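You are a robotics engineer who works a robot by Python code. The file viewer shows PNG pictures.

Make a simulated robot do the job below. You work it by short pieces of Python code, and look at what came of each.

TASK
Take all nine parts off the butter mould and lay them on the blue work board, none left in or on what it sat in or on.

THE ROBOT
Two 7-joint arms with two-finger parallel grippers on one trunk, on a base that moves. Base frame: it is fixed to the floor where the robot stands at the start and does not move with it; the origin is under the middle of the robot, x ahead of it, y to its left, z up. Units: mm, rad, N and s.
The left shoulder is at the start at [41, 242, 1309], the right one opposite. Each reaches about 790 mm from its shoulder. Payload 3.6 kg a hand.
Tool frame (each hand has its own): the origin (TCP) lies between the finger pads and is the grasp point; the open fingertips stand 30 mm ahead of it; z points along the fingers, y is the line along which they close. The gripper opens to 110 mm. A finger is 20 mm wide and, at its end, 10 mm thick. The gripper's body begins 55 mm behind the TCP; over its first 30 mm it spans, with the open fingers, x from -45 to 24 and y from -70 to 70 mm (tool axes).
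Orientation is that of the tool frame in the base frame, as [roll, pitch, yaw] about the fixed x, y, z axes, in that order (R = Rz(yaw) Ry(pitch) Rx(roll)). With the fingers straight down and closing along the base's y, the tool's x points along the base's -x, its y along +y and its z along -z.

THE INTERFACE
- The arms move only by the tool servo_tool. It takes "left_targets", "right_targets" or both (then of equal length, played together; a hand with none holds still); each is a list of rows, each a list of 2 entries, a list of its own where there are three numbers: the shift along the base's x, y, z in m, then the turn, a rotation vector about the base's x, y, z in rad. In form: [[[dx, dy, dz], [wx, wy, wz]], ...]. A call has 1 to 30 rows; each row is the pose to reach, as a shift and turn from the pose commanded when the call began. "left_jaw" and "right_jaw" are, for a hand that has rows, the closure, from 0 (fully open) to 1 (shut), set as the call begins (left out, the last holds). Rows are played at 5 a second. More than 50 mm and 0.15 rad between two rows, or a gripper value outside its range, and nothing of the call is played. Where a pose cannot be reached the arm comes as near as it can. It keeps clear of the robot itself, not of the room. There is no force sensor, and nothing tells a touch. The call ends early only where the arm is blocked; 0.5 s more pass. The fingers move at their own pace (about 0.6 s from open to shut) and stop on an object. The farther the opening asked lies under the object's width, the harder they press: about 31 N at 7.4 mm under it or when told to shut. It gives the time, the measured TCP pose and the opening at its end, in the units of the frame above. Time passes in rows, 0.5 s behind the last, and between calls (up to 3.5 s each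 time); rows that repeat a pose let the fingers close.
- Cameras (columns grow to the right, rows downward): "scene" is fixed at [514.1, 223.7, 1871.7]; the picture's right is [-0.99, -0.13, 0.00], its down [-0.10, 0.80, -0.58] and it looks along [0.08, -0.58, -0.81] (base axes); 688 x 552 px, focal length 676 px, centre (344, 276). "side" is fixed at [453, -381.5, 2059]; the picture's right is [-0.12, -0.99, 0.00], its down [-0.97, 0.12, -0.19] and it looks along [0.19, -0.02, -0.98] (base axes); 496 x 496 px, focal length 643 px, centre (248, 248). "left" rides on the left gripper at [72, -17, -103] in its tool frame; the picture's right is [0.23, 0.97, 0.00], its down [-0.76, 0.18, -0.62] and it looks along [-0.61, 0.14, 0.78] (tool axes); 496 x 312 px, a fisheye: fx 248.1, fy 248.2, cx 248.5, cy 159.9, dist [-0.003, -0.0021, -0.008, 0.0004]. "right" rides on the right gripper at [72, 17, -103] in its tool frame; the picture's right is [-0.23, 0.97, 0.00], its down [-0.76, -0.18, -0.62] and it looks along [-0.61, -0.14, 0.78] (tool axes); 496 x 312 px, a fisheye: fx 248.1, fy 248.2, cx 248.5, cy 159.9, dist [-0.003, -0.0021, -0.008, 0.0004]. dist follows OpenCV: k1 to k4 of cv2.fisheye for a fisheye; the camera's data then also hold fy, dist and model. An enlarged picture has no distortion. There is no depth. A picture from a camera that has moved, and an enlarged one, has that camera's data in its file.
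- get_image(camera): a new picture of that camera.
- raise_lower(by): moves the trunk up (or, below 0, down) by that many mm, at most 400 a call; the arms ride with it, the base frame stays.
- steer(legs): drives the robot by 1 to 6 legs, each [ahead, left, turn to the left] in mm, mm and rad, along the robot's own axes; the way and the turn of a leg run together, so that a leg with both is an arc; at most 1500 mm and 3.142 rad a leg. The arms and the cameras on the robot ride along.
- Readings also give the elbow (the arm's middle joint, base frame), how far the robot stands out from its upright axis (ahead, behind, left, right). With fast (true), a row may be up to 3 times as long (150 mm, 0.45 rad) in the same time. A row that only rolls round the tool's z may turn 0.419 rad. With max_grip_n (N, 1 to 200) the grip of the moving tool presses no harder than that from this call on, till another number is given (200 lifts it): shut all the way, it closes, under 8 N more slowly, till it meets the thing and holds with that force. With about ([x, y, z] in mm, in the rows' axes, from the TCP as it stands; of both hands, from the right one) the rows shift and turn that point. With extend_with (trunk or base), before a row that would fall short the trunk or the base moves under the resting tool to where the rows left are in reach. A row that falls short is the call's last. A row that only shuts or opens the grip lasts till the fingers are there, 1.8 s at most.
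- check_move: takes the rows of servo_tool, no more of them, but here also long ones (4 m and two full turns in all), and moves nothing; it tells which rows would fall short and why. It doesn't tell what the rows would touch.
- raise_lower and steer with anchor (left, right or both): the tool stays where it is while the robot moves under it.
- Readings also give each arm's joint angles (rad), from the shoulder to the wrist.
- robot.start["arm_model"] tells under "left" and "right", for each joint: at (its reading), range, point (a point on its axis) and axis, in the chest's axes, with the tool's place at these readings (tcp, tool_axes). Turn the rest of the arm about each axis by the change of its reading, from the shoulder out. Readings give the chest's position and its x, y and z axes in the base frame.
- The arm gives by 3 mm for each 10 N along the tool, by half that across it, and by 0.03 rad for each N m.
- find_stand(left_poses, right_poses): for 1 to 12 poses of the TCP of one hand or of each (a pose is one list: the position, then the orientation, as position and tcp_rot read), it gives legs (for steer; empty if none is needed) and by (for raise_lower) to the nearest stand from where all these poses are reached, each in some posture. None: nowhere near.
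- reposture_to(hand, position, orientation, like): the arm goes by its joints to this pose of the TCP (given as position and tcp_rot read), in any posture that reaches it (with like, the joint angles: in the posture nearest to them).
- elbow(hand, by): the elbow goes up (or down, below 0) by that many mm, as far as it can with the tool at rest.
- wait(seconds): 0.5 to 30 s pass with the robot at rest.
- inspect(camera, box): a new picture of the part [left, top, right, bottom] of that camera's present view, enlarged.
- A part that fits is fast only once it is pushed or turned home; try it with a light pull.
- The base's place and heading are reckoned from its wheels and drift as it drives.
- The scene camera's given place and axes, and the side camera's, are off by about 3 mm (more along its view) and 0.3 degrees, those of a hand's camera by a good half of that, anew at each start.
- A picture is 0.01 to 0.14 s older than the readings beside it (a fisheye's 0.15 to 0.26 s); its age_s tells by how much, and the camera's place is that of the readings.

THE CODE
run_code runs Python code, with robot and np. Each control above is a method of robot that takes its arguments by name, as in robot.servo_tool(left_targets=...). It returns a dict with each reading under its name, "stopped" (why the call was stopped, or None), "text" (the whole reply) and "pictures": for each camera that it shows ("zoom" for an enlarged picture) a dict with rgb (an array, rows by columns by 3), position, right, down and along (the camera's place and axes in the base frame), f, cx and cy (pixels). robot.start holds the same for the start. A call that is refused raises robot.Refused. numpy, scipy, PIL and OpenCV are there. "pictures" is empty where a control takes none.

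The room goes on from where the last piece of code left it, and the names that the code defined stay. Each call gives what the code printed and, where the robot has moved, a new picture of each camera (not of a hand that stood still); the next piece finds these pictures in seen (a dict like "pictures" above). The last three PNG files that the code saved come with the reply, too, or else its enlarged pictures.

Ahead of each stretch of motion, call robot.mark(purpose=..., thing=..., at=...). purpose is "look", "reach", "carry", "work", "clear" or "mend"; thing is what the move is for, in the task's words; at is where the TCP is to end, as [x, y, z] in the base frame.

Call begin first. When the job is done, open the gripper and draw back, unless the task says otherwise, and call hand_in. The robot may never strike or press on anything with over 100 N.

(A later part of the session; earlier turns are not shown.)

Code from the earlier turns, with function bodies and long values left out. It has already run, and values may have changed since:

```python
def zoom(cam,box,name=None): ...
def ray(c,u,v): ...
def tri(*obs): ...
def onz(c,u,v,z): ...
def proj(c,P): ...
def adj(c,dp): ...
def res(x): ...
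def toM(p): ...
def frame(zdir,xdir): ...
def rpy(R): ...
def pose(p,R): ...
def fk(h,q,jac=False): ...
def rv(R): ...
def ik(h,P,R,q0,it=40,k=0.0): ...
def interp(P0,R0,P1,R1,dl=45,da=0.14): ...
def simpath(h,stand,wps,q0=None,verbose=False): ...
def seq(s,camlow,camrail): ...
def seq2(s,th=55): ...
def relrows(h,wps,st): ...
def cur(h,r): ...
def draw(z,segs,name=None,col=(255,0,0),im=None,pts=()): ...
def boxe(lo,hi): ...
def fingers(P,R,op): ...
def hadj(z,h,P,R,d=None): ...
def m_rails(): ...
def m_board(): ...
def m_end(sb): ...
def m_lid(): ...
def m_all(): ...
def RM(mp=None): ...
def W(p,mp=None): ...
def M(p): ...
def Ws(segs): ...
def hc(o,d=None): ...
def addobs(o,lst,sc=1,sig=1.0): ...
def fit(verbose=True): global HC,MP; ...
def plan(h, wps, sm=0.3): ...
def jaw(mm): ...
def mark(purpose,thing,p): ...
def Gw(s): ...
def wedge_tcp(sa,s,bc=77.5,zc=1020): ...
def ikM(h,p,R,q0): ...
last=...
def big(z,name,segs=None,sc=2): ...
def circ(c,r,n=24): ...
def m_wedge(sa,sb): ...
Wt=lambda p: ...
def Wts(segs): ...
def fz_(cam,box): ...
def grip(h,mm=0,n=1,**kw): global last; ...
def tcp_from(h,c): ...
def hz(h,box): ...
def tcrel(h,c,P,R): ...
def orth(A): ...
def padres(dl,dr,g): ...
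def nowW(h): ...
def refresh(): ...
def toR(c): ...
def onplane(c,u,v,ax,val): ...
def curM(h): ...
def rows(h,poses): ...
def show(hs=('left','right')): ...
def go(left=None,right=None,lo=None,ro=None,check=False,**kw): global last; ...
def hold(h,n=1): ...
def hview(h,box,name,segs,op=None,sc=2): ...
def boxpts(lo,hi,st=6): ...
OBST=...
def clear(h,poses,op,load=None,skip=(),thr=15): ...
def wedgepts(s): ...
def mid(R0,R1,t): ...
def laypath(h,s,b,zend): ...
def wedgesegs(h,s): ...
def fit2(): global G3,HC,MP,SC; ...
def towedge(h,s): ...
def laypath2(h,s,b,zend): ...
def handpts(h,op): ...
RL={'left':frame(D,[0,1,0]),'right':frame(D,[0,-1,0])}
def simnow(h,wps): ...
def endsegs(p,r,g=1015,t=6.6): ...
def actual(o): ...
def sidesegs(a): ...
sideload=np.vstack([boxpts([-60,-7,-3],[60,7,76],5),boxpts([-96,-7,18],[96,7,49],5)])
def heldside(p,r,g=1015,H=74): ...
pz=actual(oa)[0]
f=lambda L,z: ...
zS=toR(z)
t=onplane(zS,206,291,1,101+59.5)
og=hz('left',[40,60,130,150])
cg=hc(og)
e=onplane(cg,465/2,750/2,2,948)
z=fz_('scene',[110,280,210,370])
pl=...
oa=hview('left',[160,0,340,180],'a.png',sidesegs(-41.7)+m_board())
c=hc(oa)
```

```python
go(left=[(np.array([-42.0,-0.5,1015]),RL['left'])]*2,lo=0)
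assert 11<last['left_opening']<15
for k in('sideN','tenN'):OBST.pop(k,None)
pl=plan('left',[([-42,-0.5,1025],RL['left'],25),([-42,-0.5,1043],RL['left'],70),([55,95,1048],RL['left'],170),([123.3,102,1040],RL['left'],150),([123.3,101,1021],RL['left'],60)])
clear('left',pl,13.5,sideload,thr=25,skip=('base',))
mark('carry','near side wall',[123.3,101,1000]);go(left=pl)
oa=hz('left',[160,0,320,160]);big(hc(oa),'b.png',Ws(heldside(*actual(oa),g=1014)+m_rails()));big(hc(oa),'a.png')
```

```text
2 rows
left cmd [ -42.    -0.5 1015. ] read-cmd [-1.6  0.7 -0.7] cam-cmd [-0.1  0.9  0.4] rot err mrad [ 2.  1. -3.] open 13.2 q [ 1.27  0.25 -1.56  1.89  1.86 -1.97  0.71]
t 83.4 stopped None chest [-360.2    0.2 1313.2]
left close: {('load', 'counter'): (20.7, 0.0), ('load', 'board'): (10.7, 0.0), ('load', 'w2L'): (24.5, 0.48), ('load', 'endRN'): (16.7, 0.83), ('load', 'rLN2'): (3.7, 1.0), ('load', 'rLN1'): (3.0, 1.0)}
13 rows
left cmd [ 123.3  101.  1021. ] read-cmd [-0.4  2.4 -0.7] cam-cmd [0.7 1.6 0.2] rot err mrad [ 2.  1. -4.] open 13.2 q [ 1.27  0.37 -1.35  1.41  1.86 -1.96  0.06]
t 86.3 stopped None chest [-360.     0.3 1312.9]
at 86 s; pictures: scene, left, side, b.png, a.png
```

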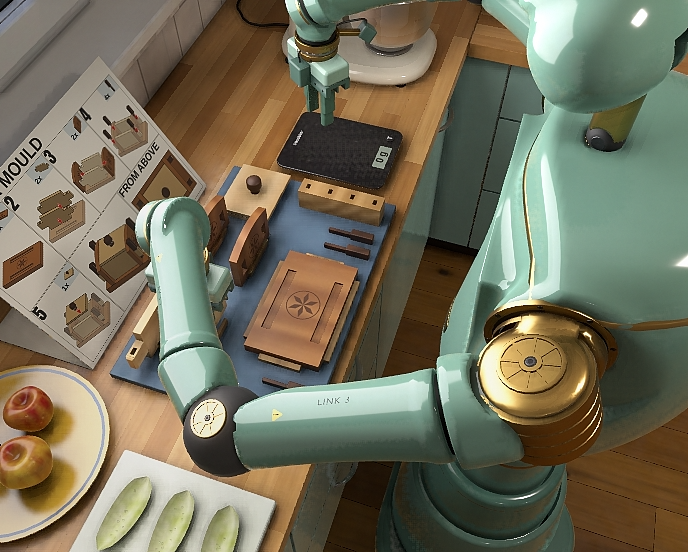

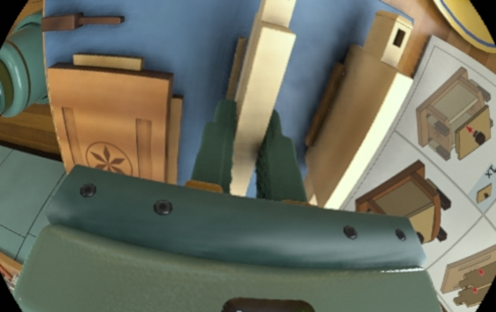

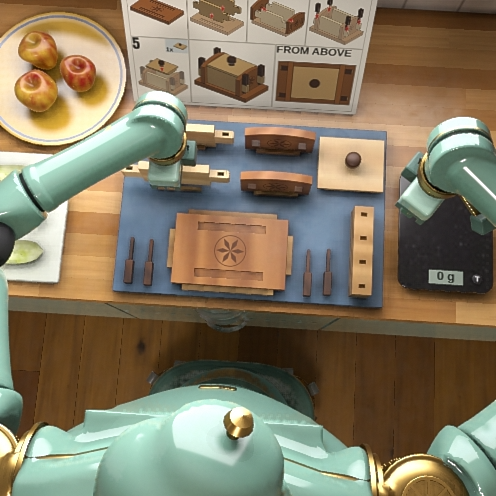

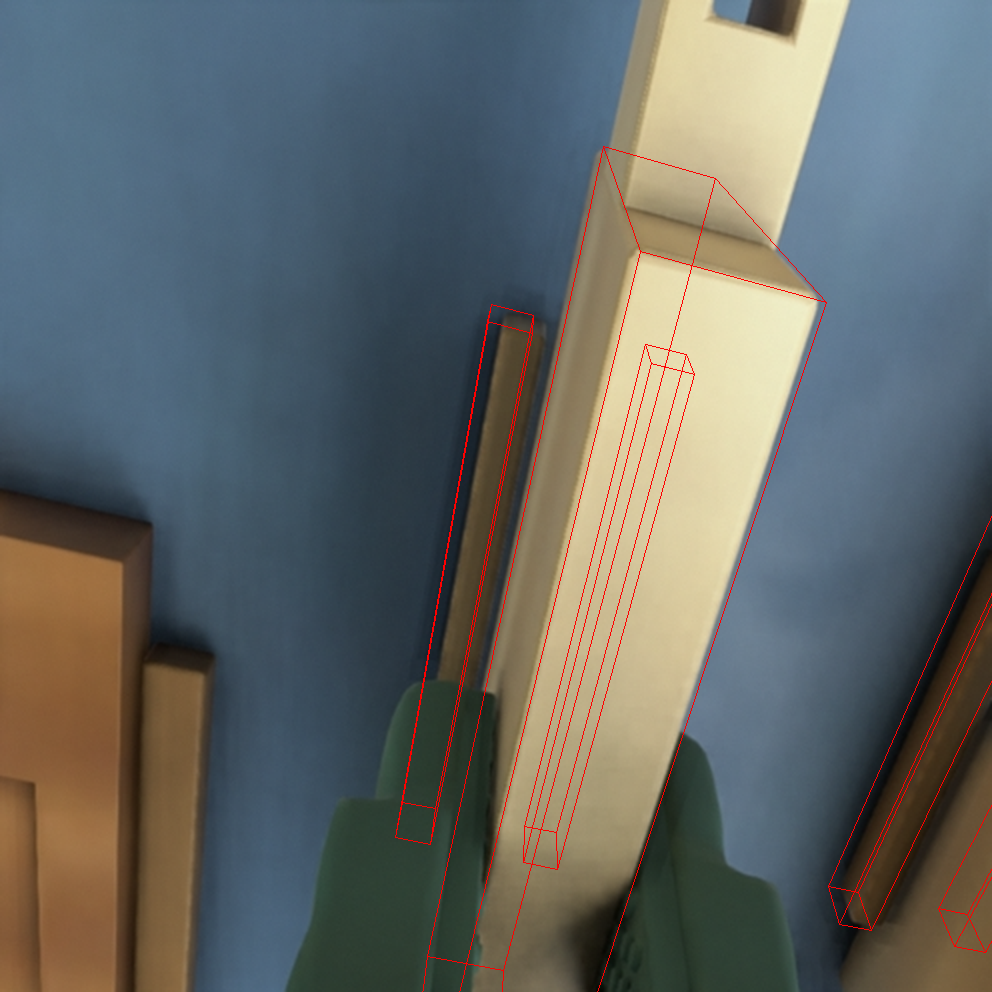

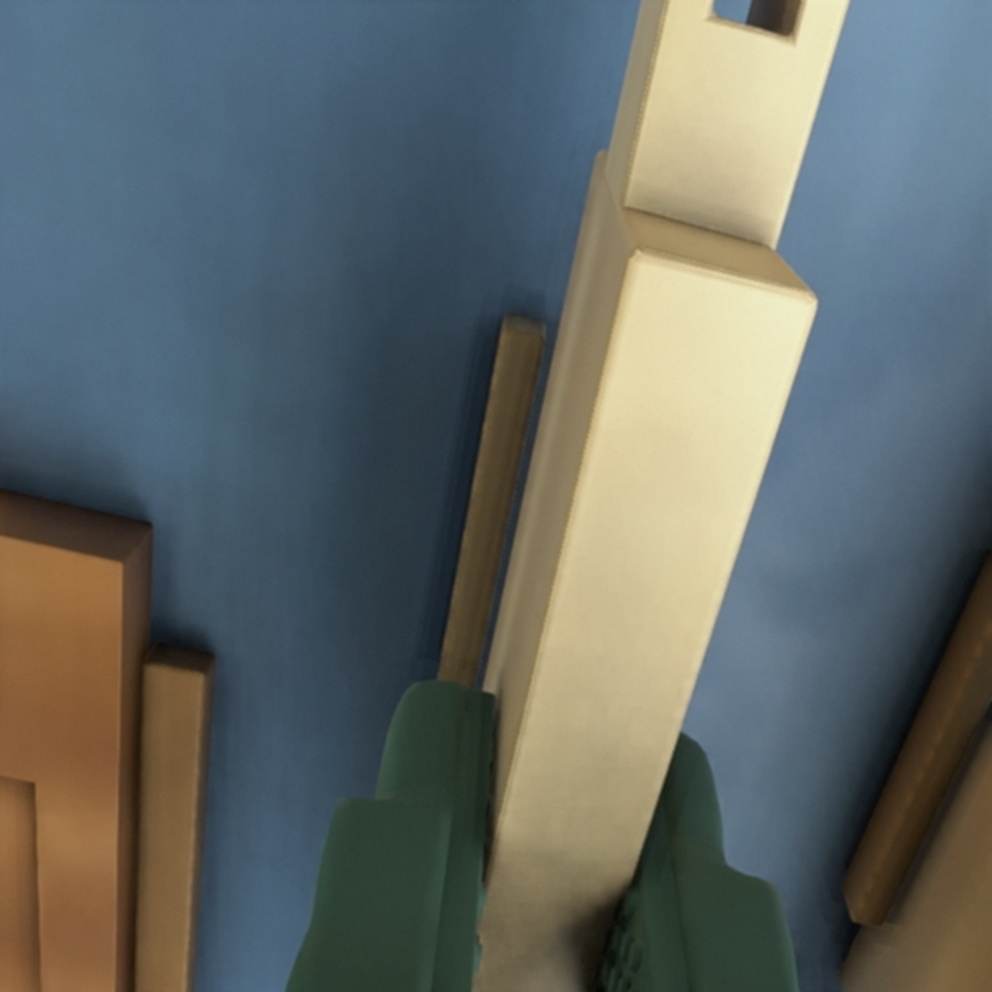

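```python
go(left=plan('left',[([123.6,101,1017],RL['left'],22),([123.6,101,999.7],RL['left'],22)]))
oa=hz('left',[160,0,320,160]);big(hc(oa),'a.png')
z=fz_('side',[105,110,255,260]);big(z,'c.png',sc=2)
```

```text
7 rows
left cmd [123.6 101.  999.7] read-cmd [-0.8  0.4  0. ] cam-cmd [-0.5 -0.   1.3] rot err mrad [ 1.  3. -5.] open 13.2 q [ 1.23  0.36 -1.35  1.38  1.81 -1.92  0.02]
t 87.8 stopped None chest [-360.2    0.2 1312.9]
at 88 s; pictures: scene, left, side, a.png, c.png
```

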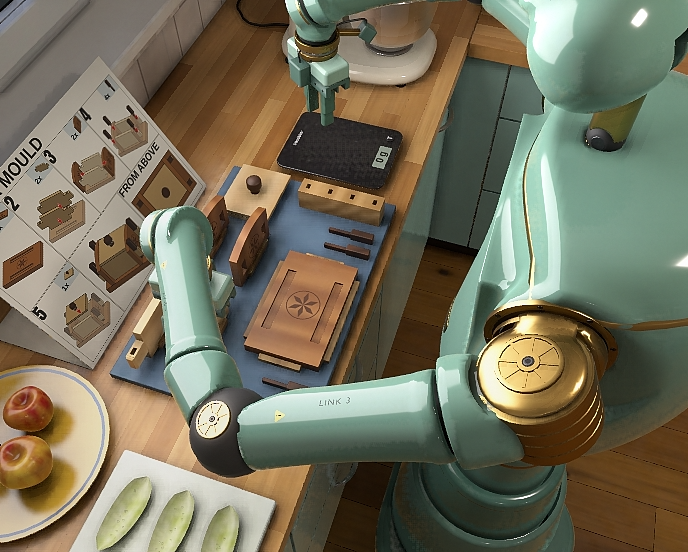

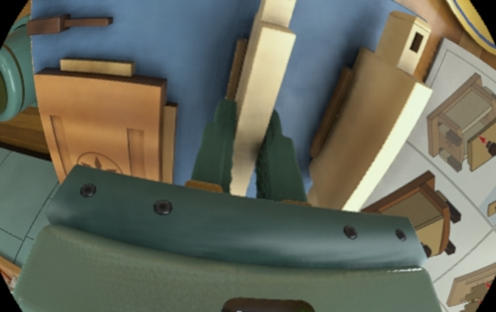

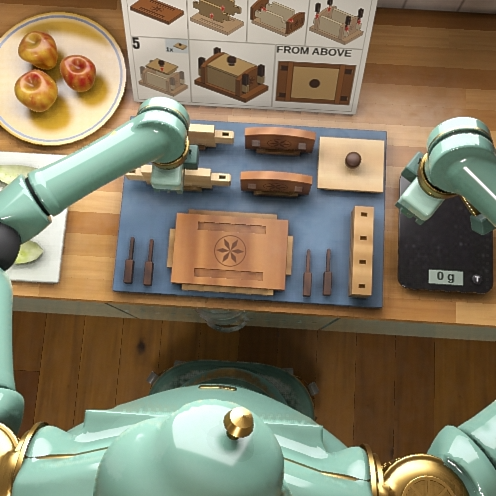

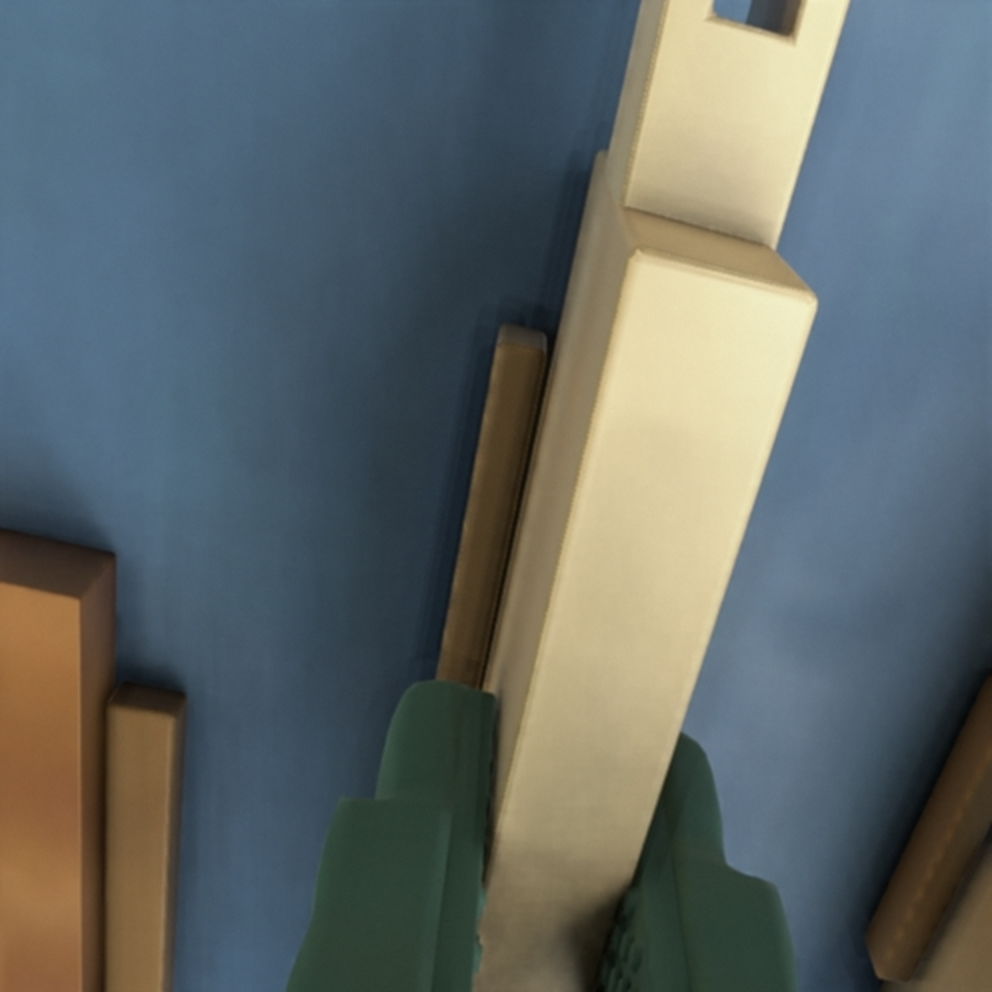

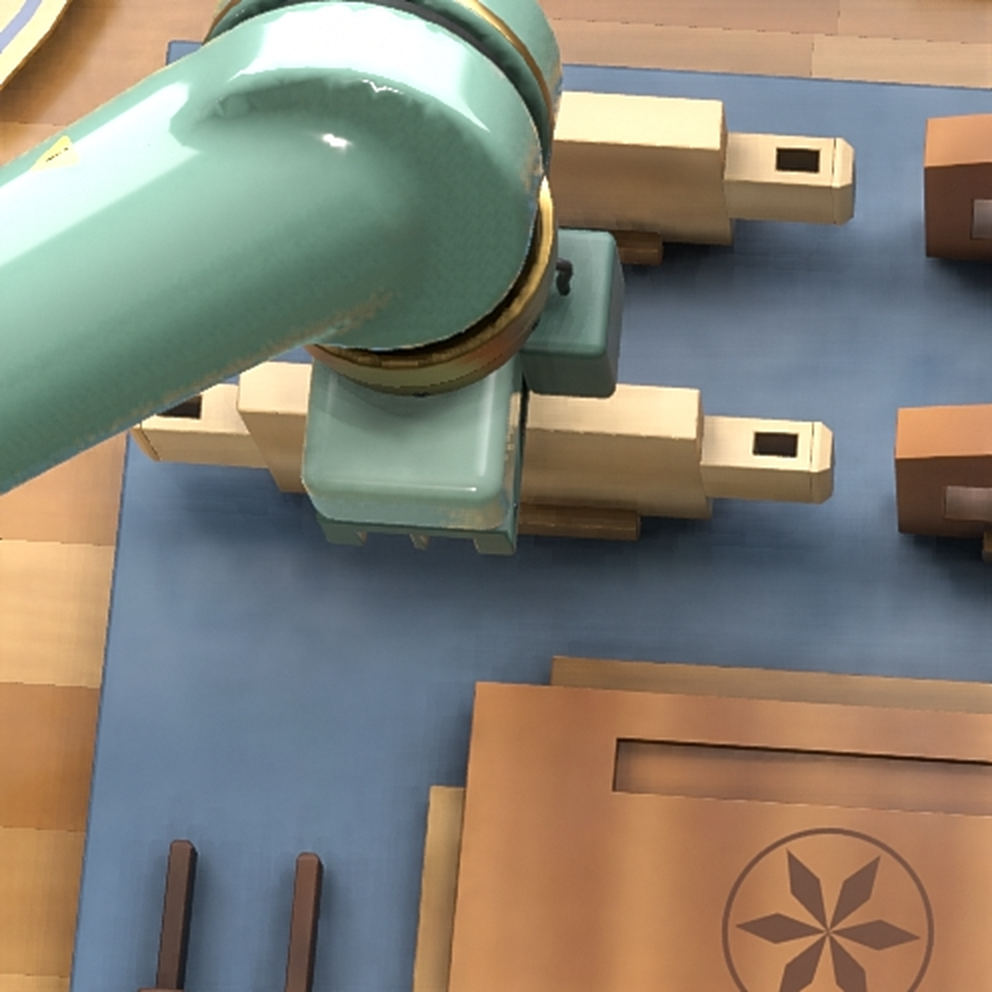

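```python
OBST['sideLN']=([116,4,930],[130,198,1004])
mark('clear','near side wall',[20,270,1130]);go(left=hold('left'),lo=50)
pl=plan('left',[([123.6,101,1062],RL['left'],100),([20,270,1130],RL['left'],200)])
clear('left',pl,50);go(left=pl)
z=fz_('side',[105,60,395,350]);big(z,'a.png',sc=2)
z2_=fz_('scene',[100,155,405,445]);big(z2_,'b.png',sc=2)
o=hz('left',[60,0,440,220]);big(hc(o),'c.png',sc=2)
```

```text
1 rows
left cmd [123.6 101.  999.7] read-cmd [-0.3  0.9 -0.7] cam-cmd [-0.4  0.4  0.5] rot err mrad [ 2.  0. -5.] open 50.4 q [ 1.23  0.36 -1.35  1.38  1.8  -1.91  0.02]
t 88.4 stopped None chest [-360.1    0.2 1312.9]
left close: {}
10 rows
left cmd [  20.  270. 1130.] read-cmd [-0.9 -0.4  0.2] cam-cmd [-1.9 -0.4  0.4] rot err mrad [-0. -0. -5.] open 50.4 q [ 1.43  1.03 -1.29  2.06  2.25 -2.11  0.15]
t 90.9 stopped None chest [-360.1    0.3 1312.8]
at 91 s; pictures: scene, left, side, a.png, b.png, c.png
```

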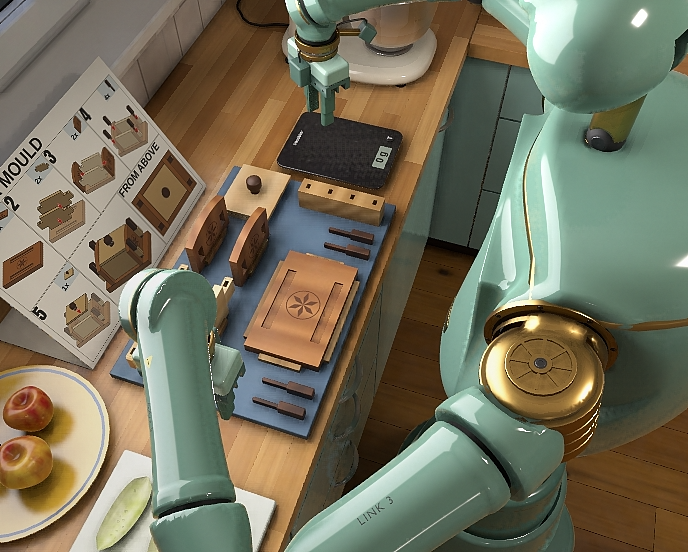

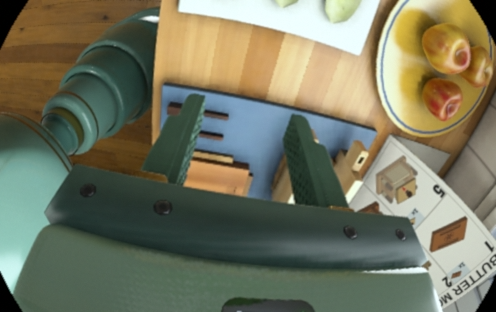

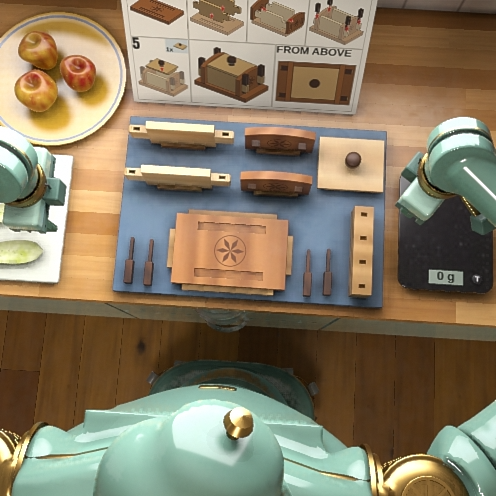

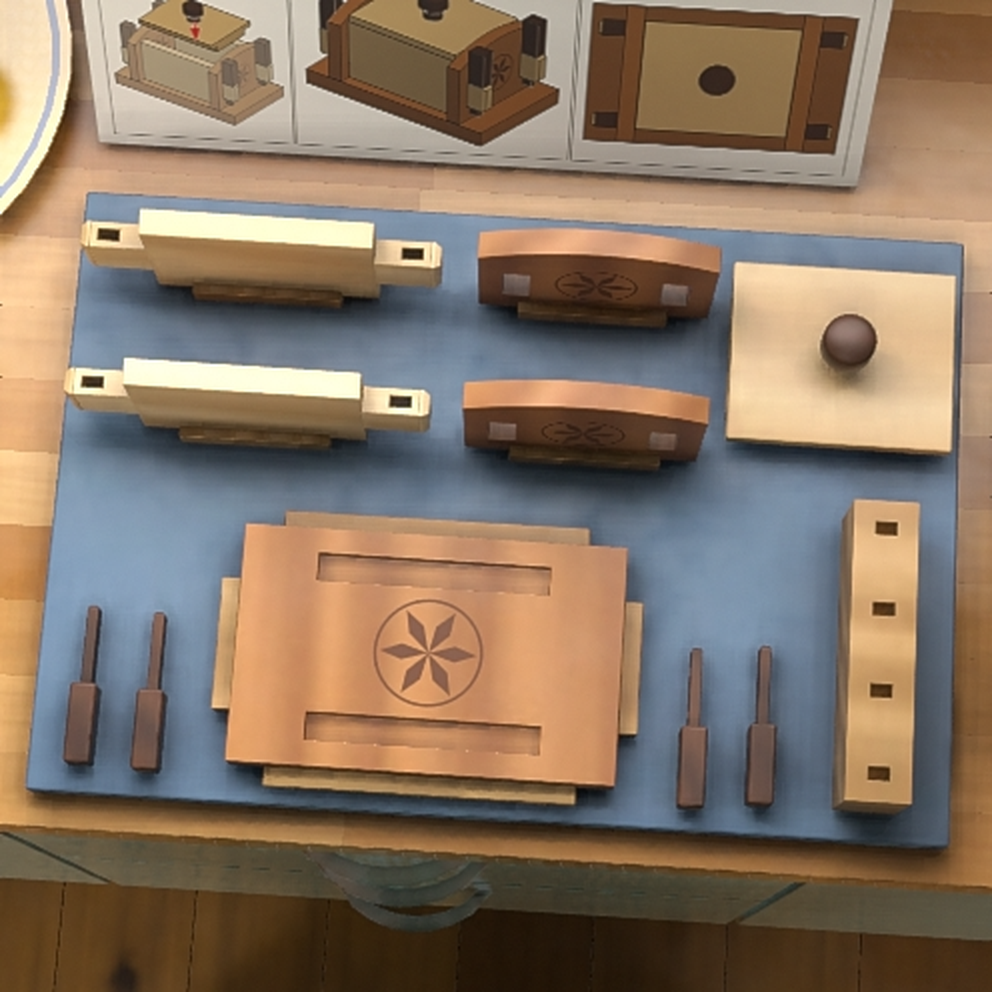

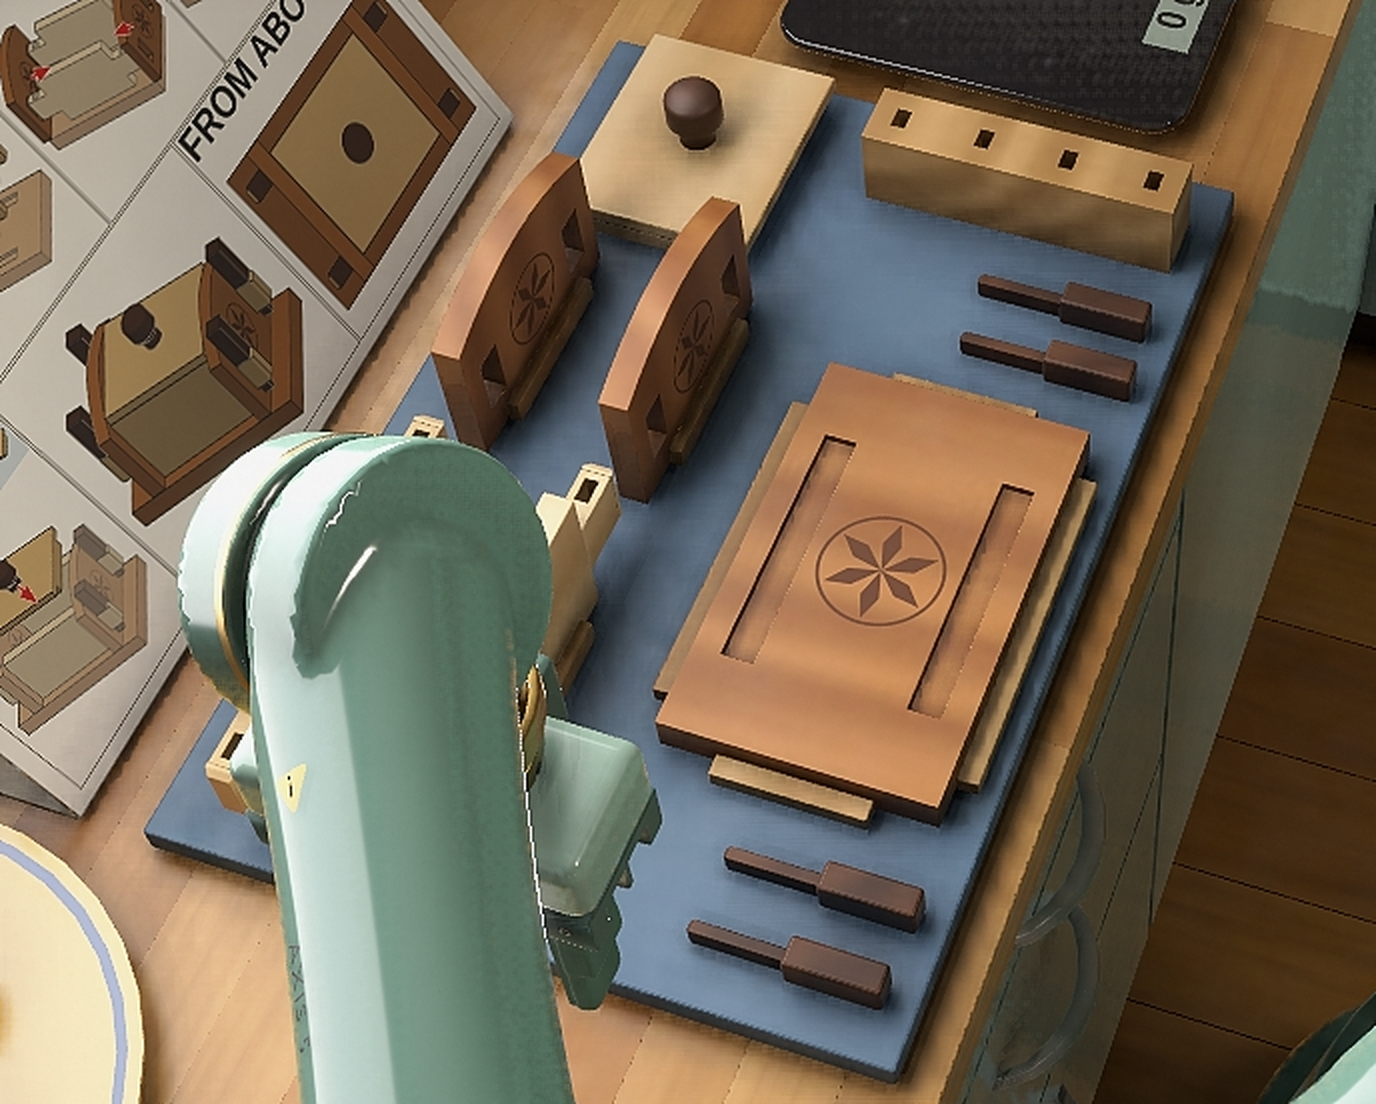

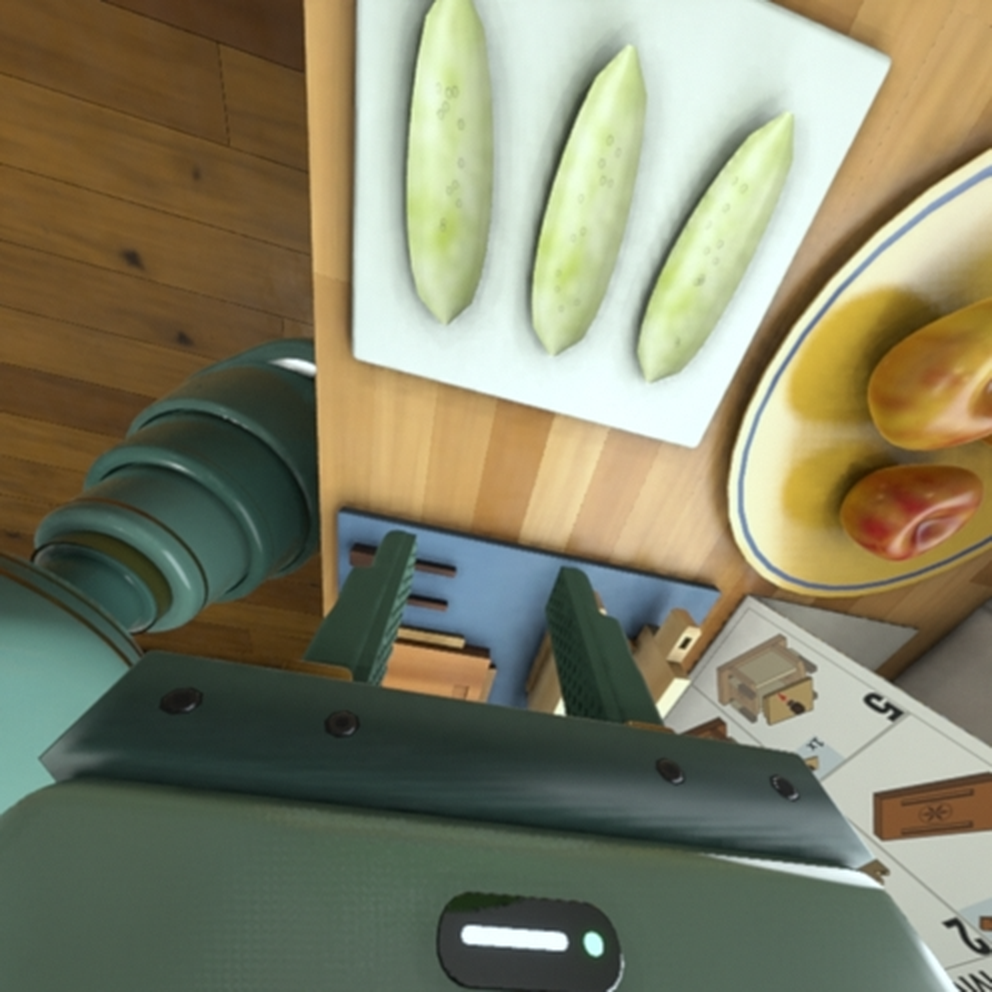

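Request:
hand_in()

```text
Handed in.
```

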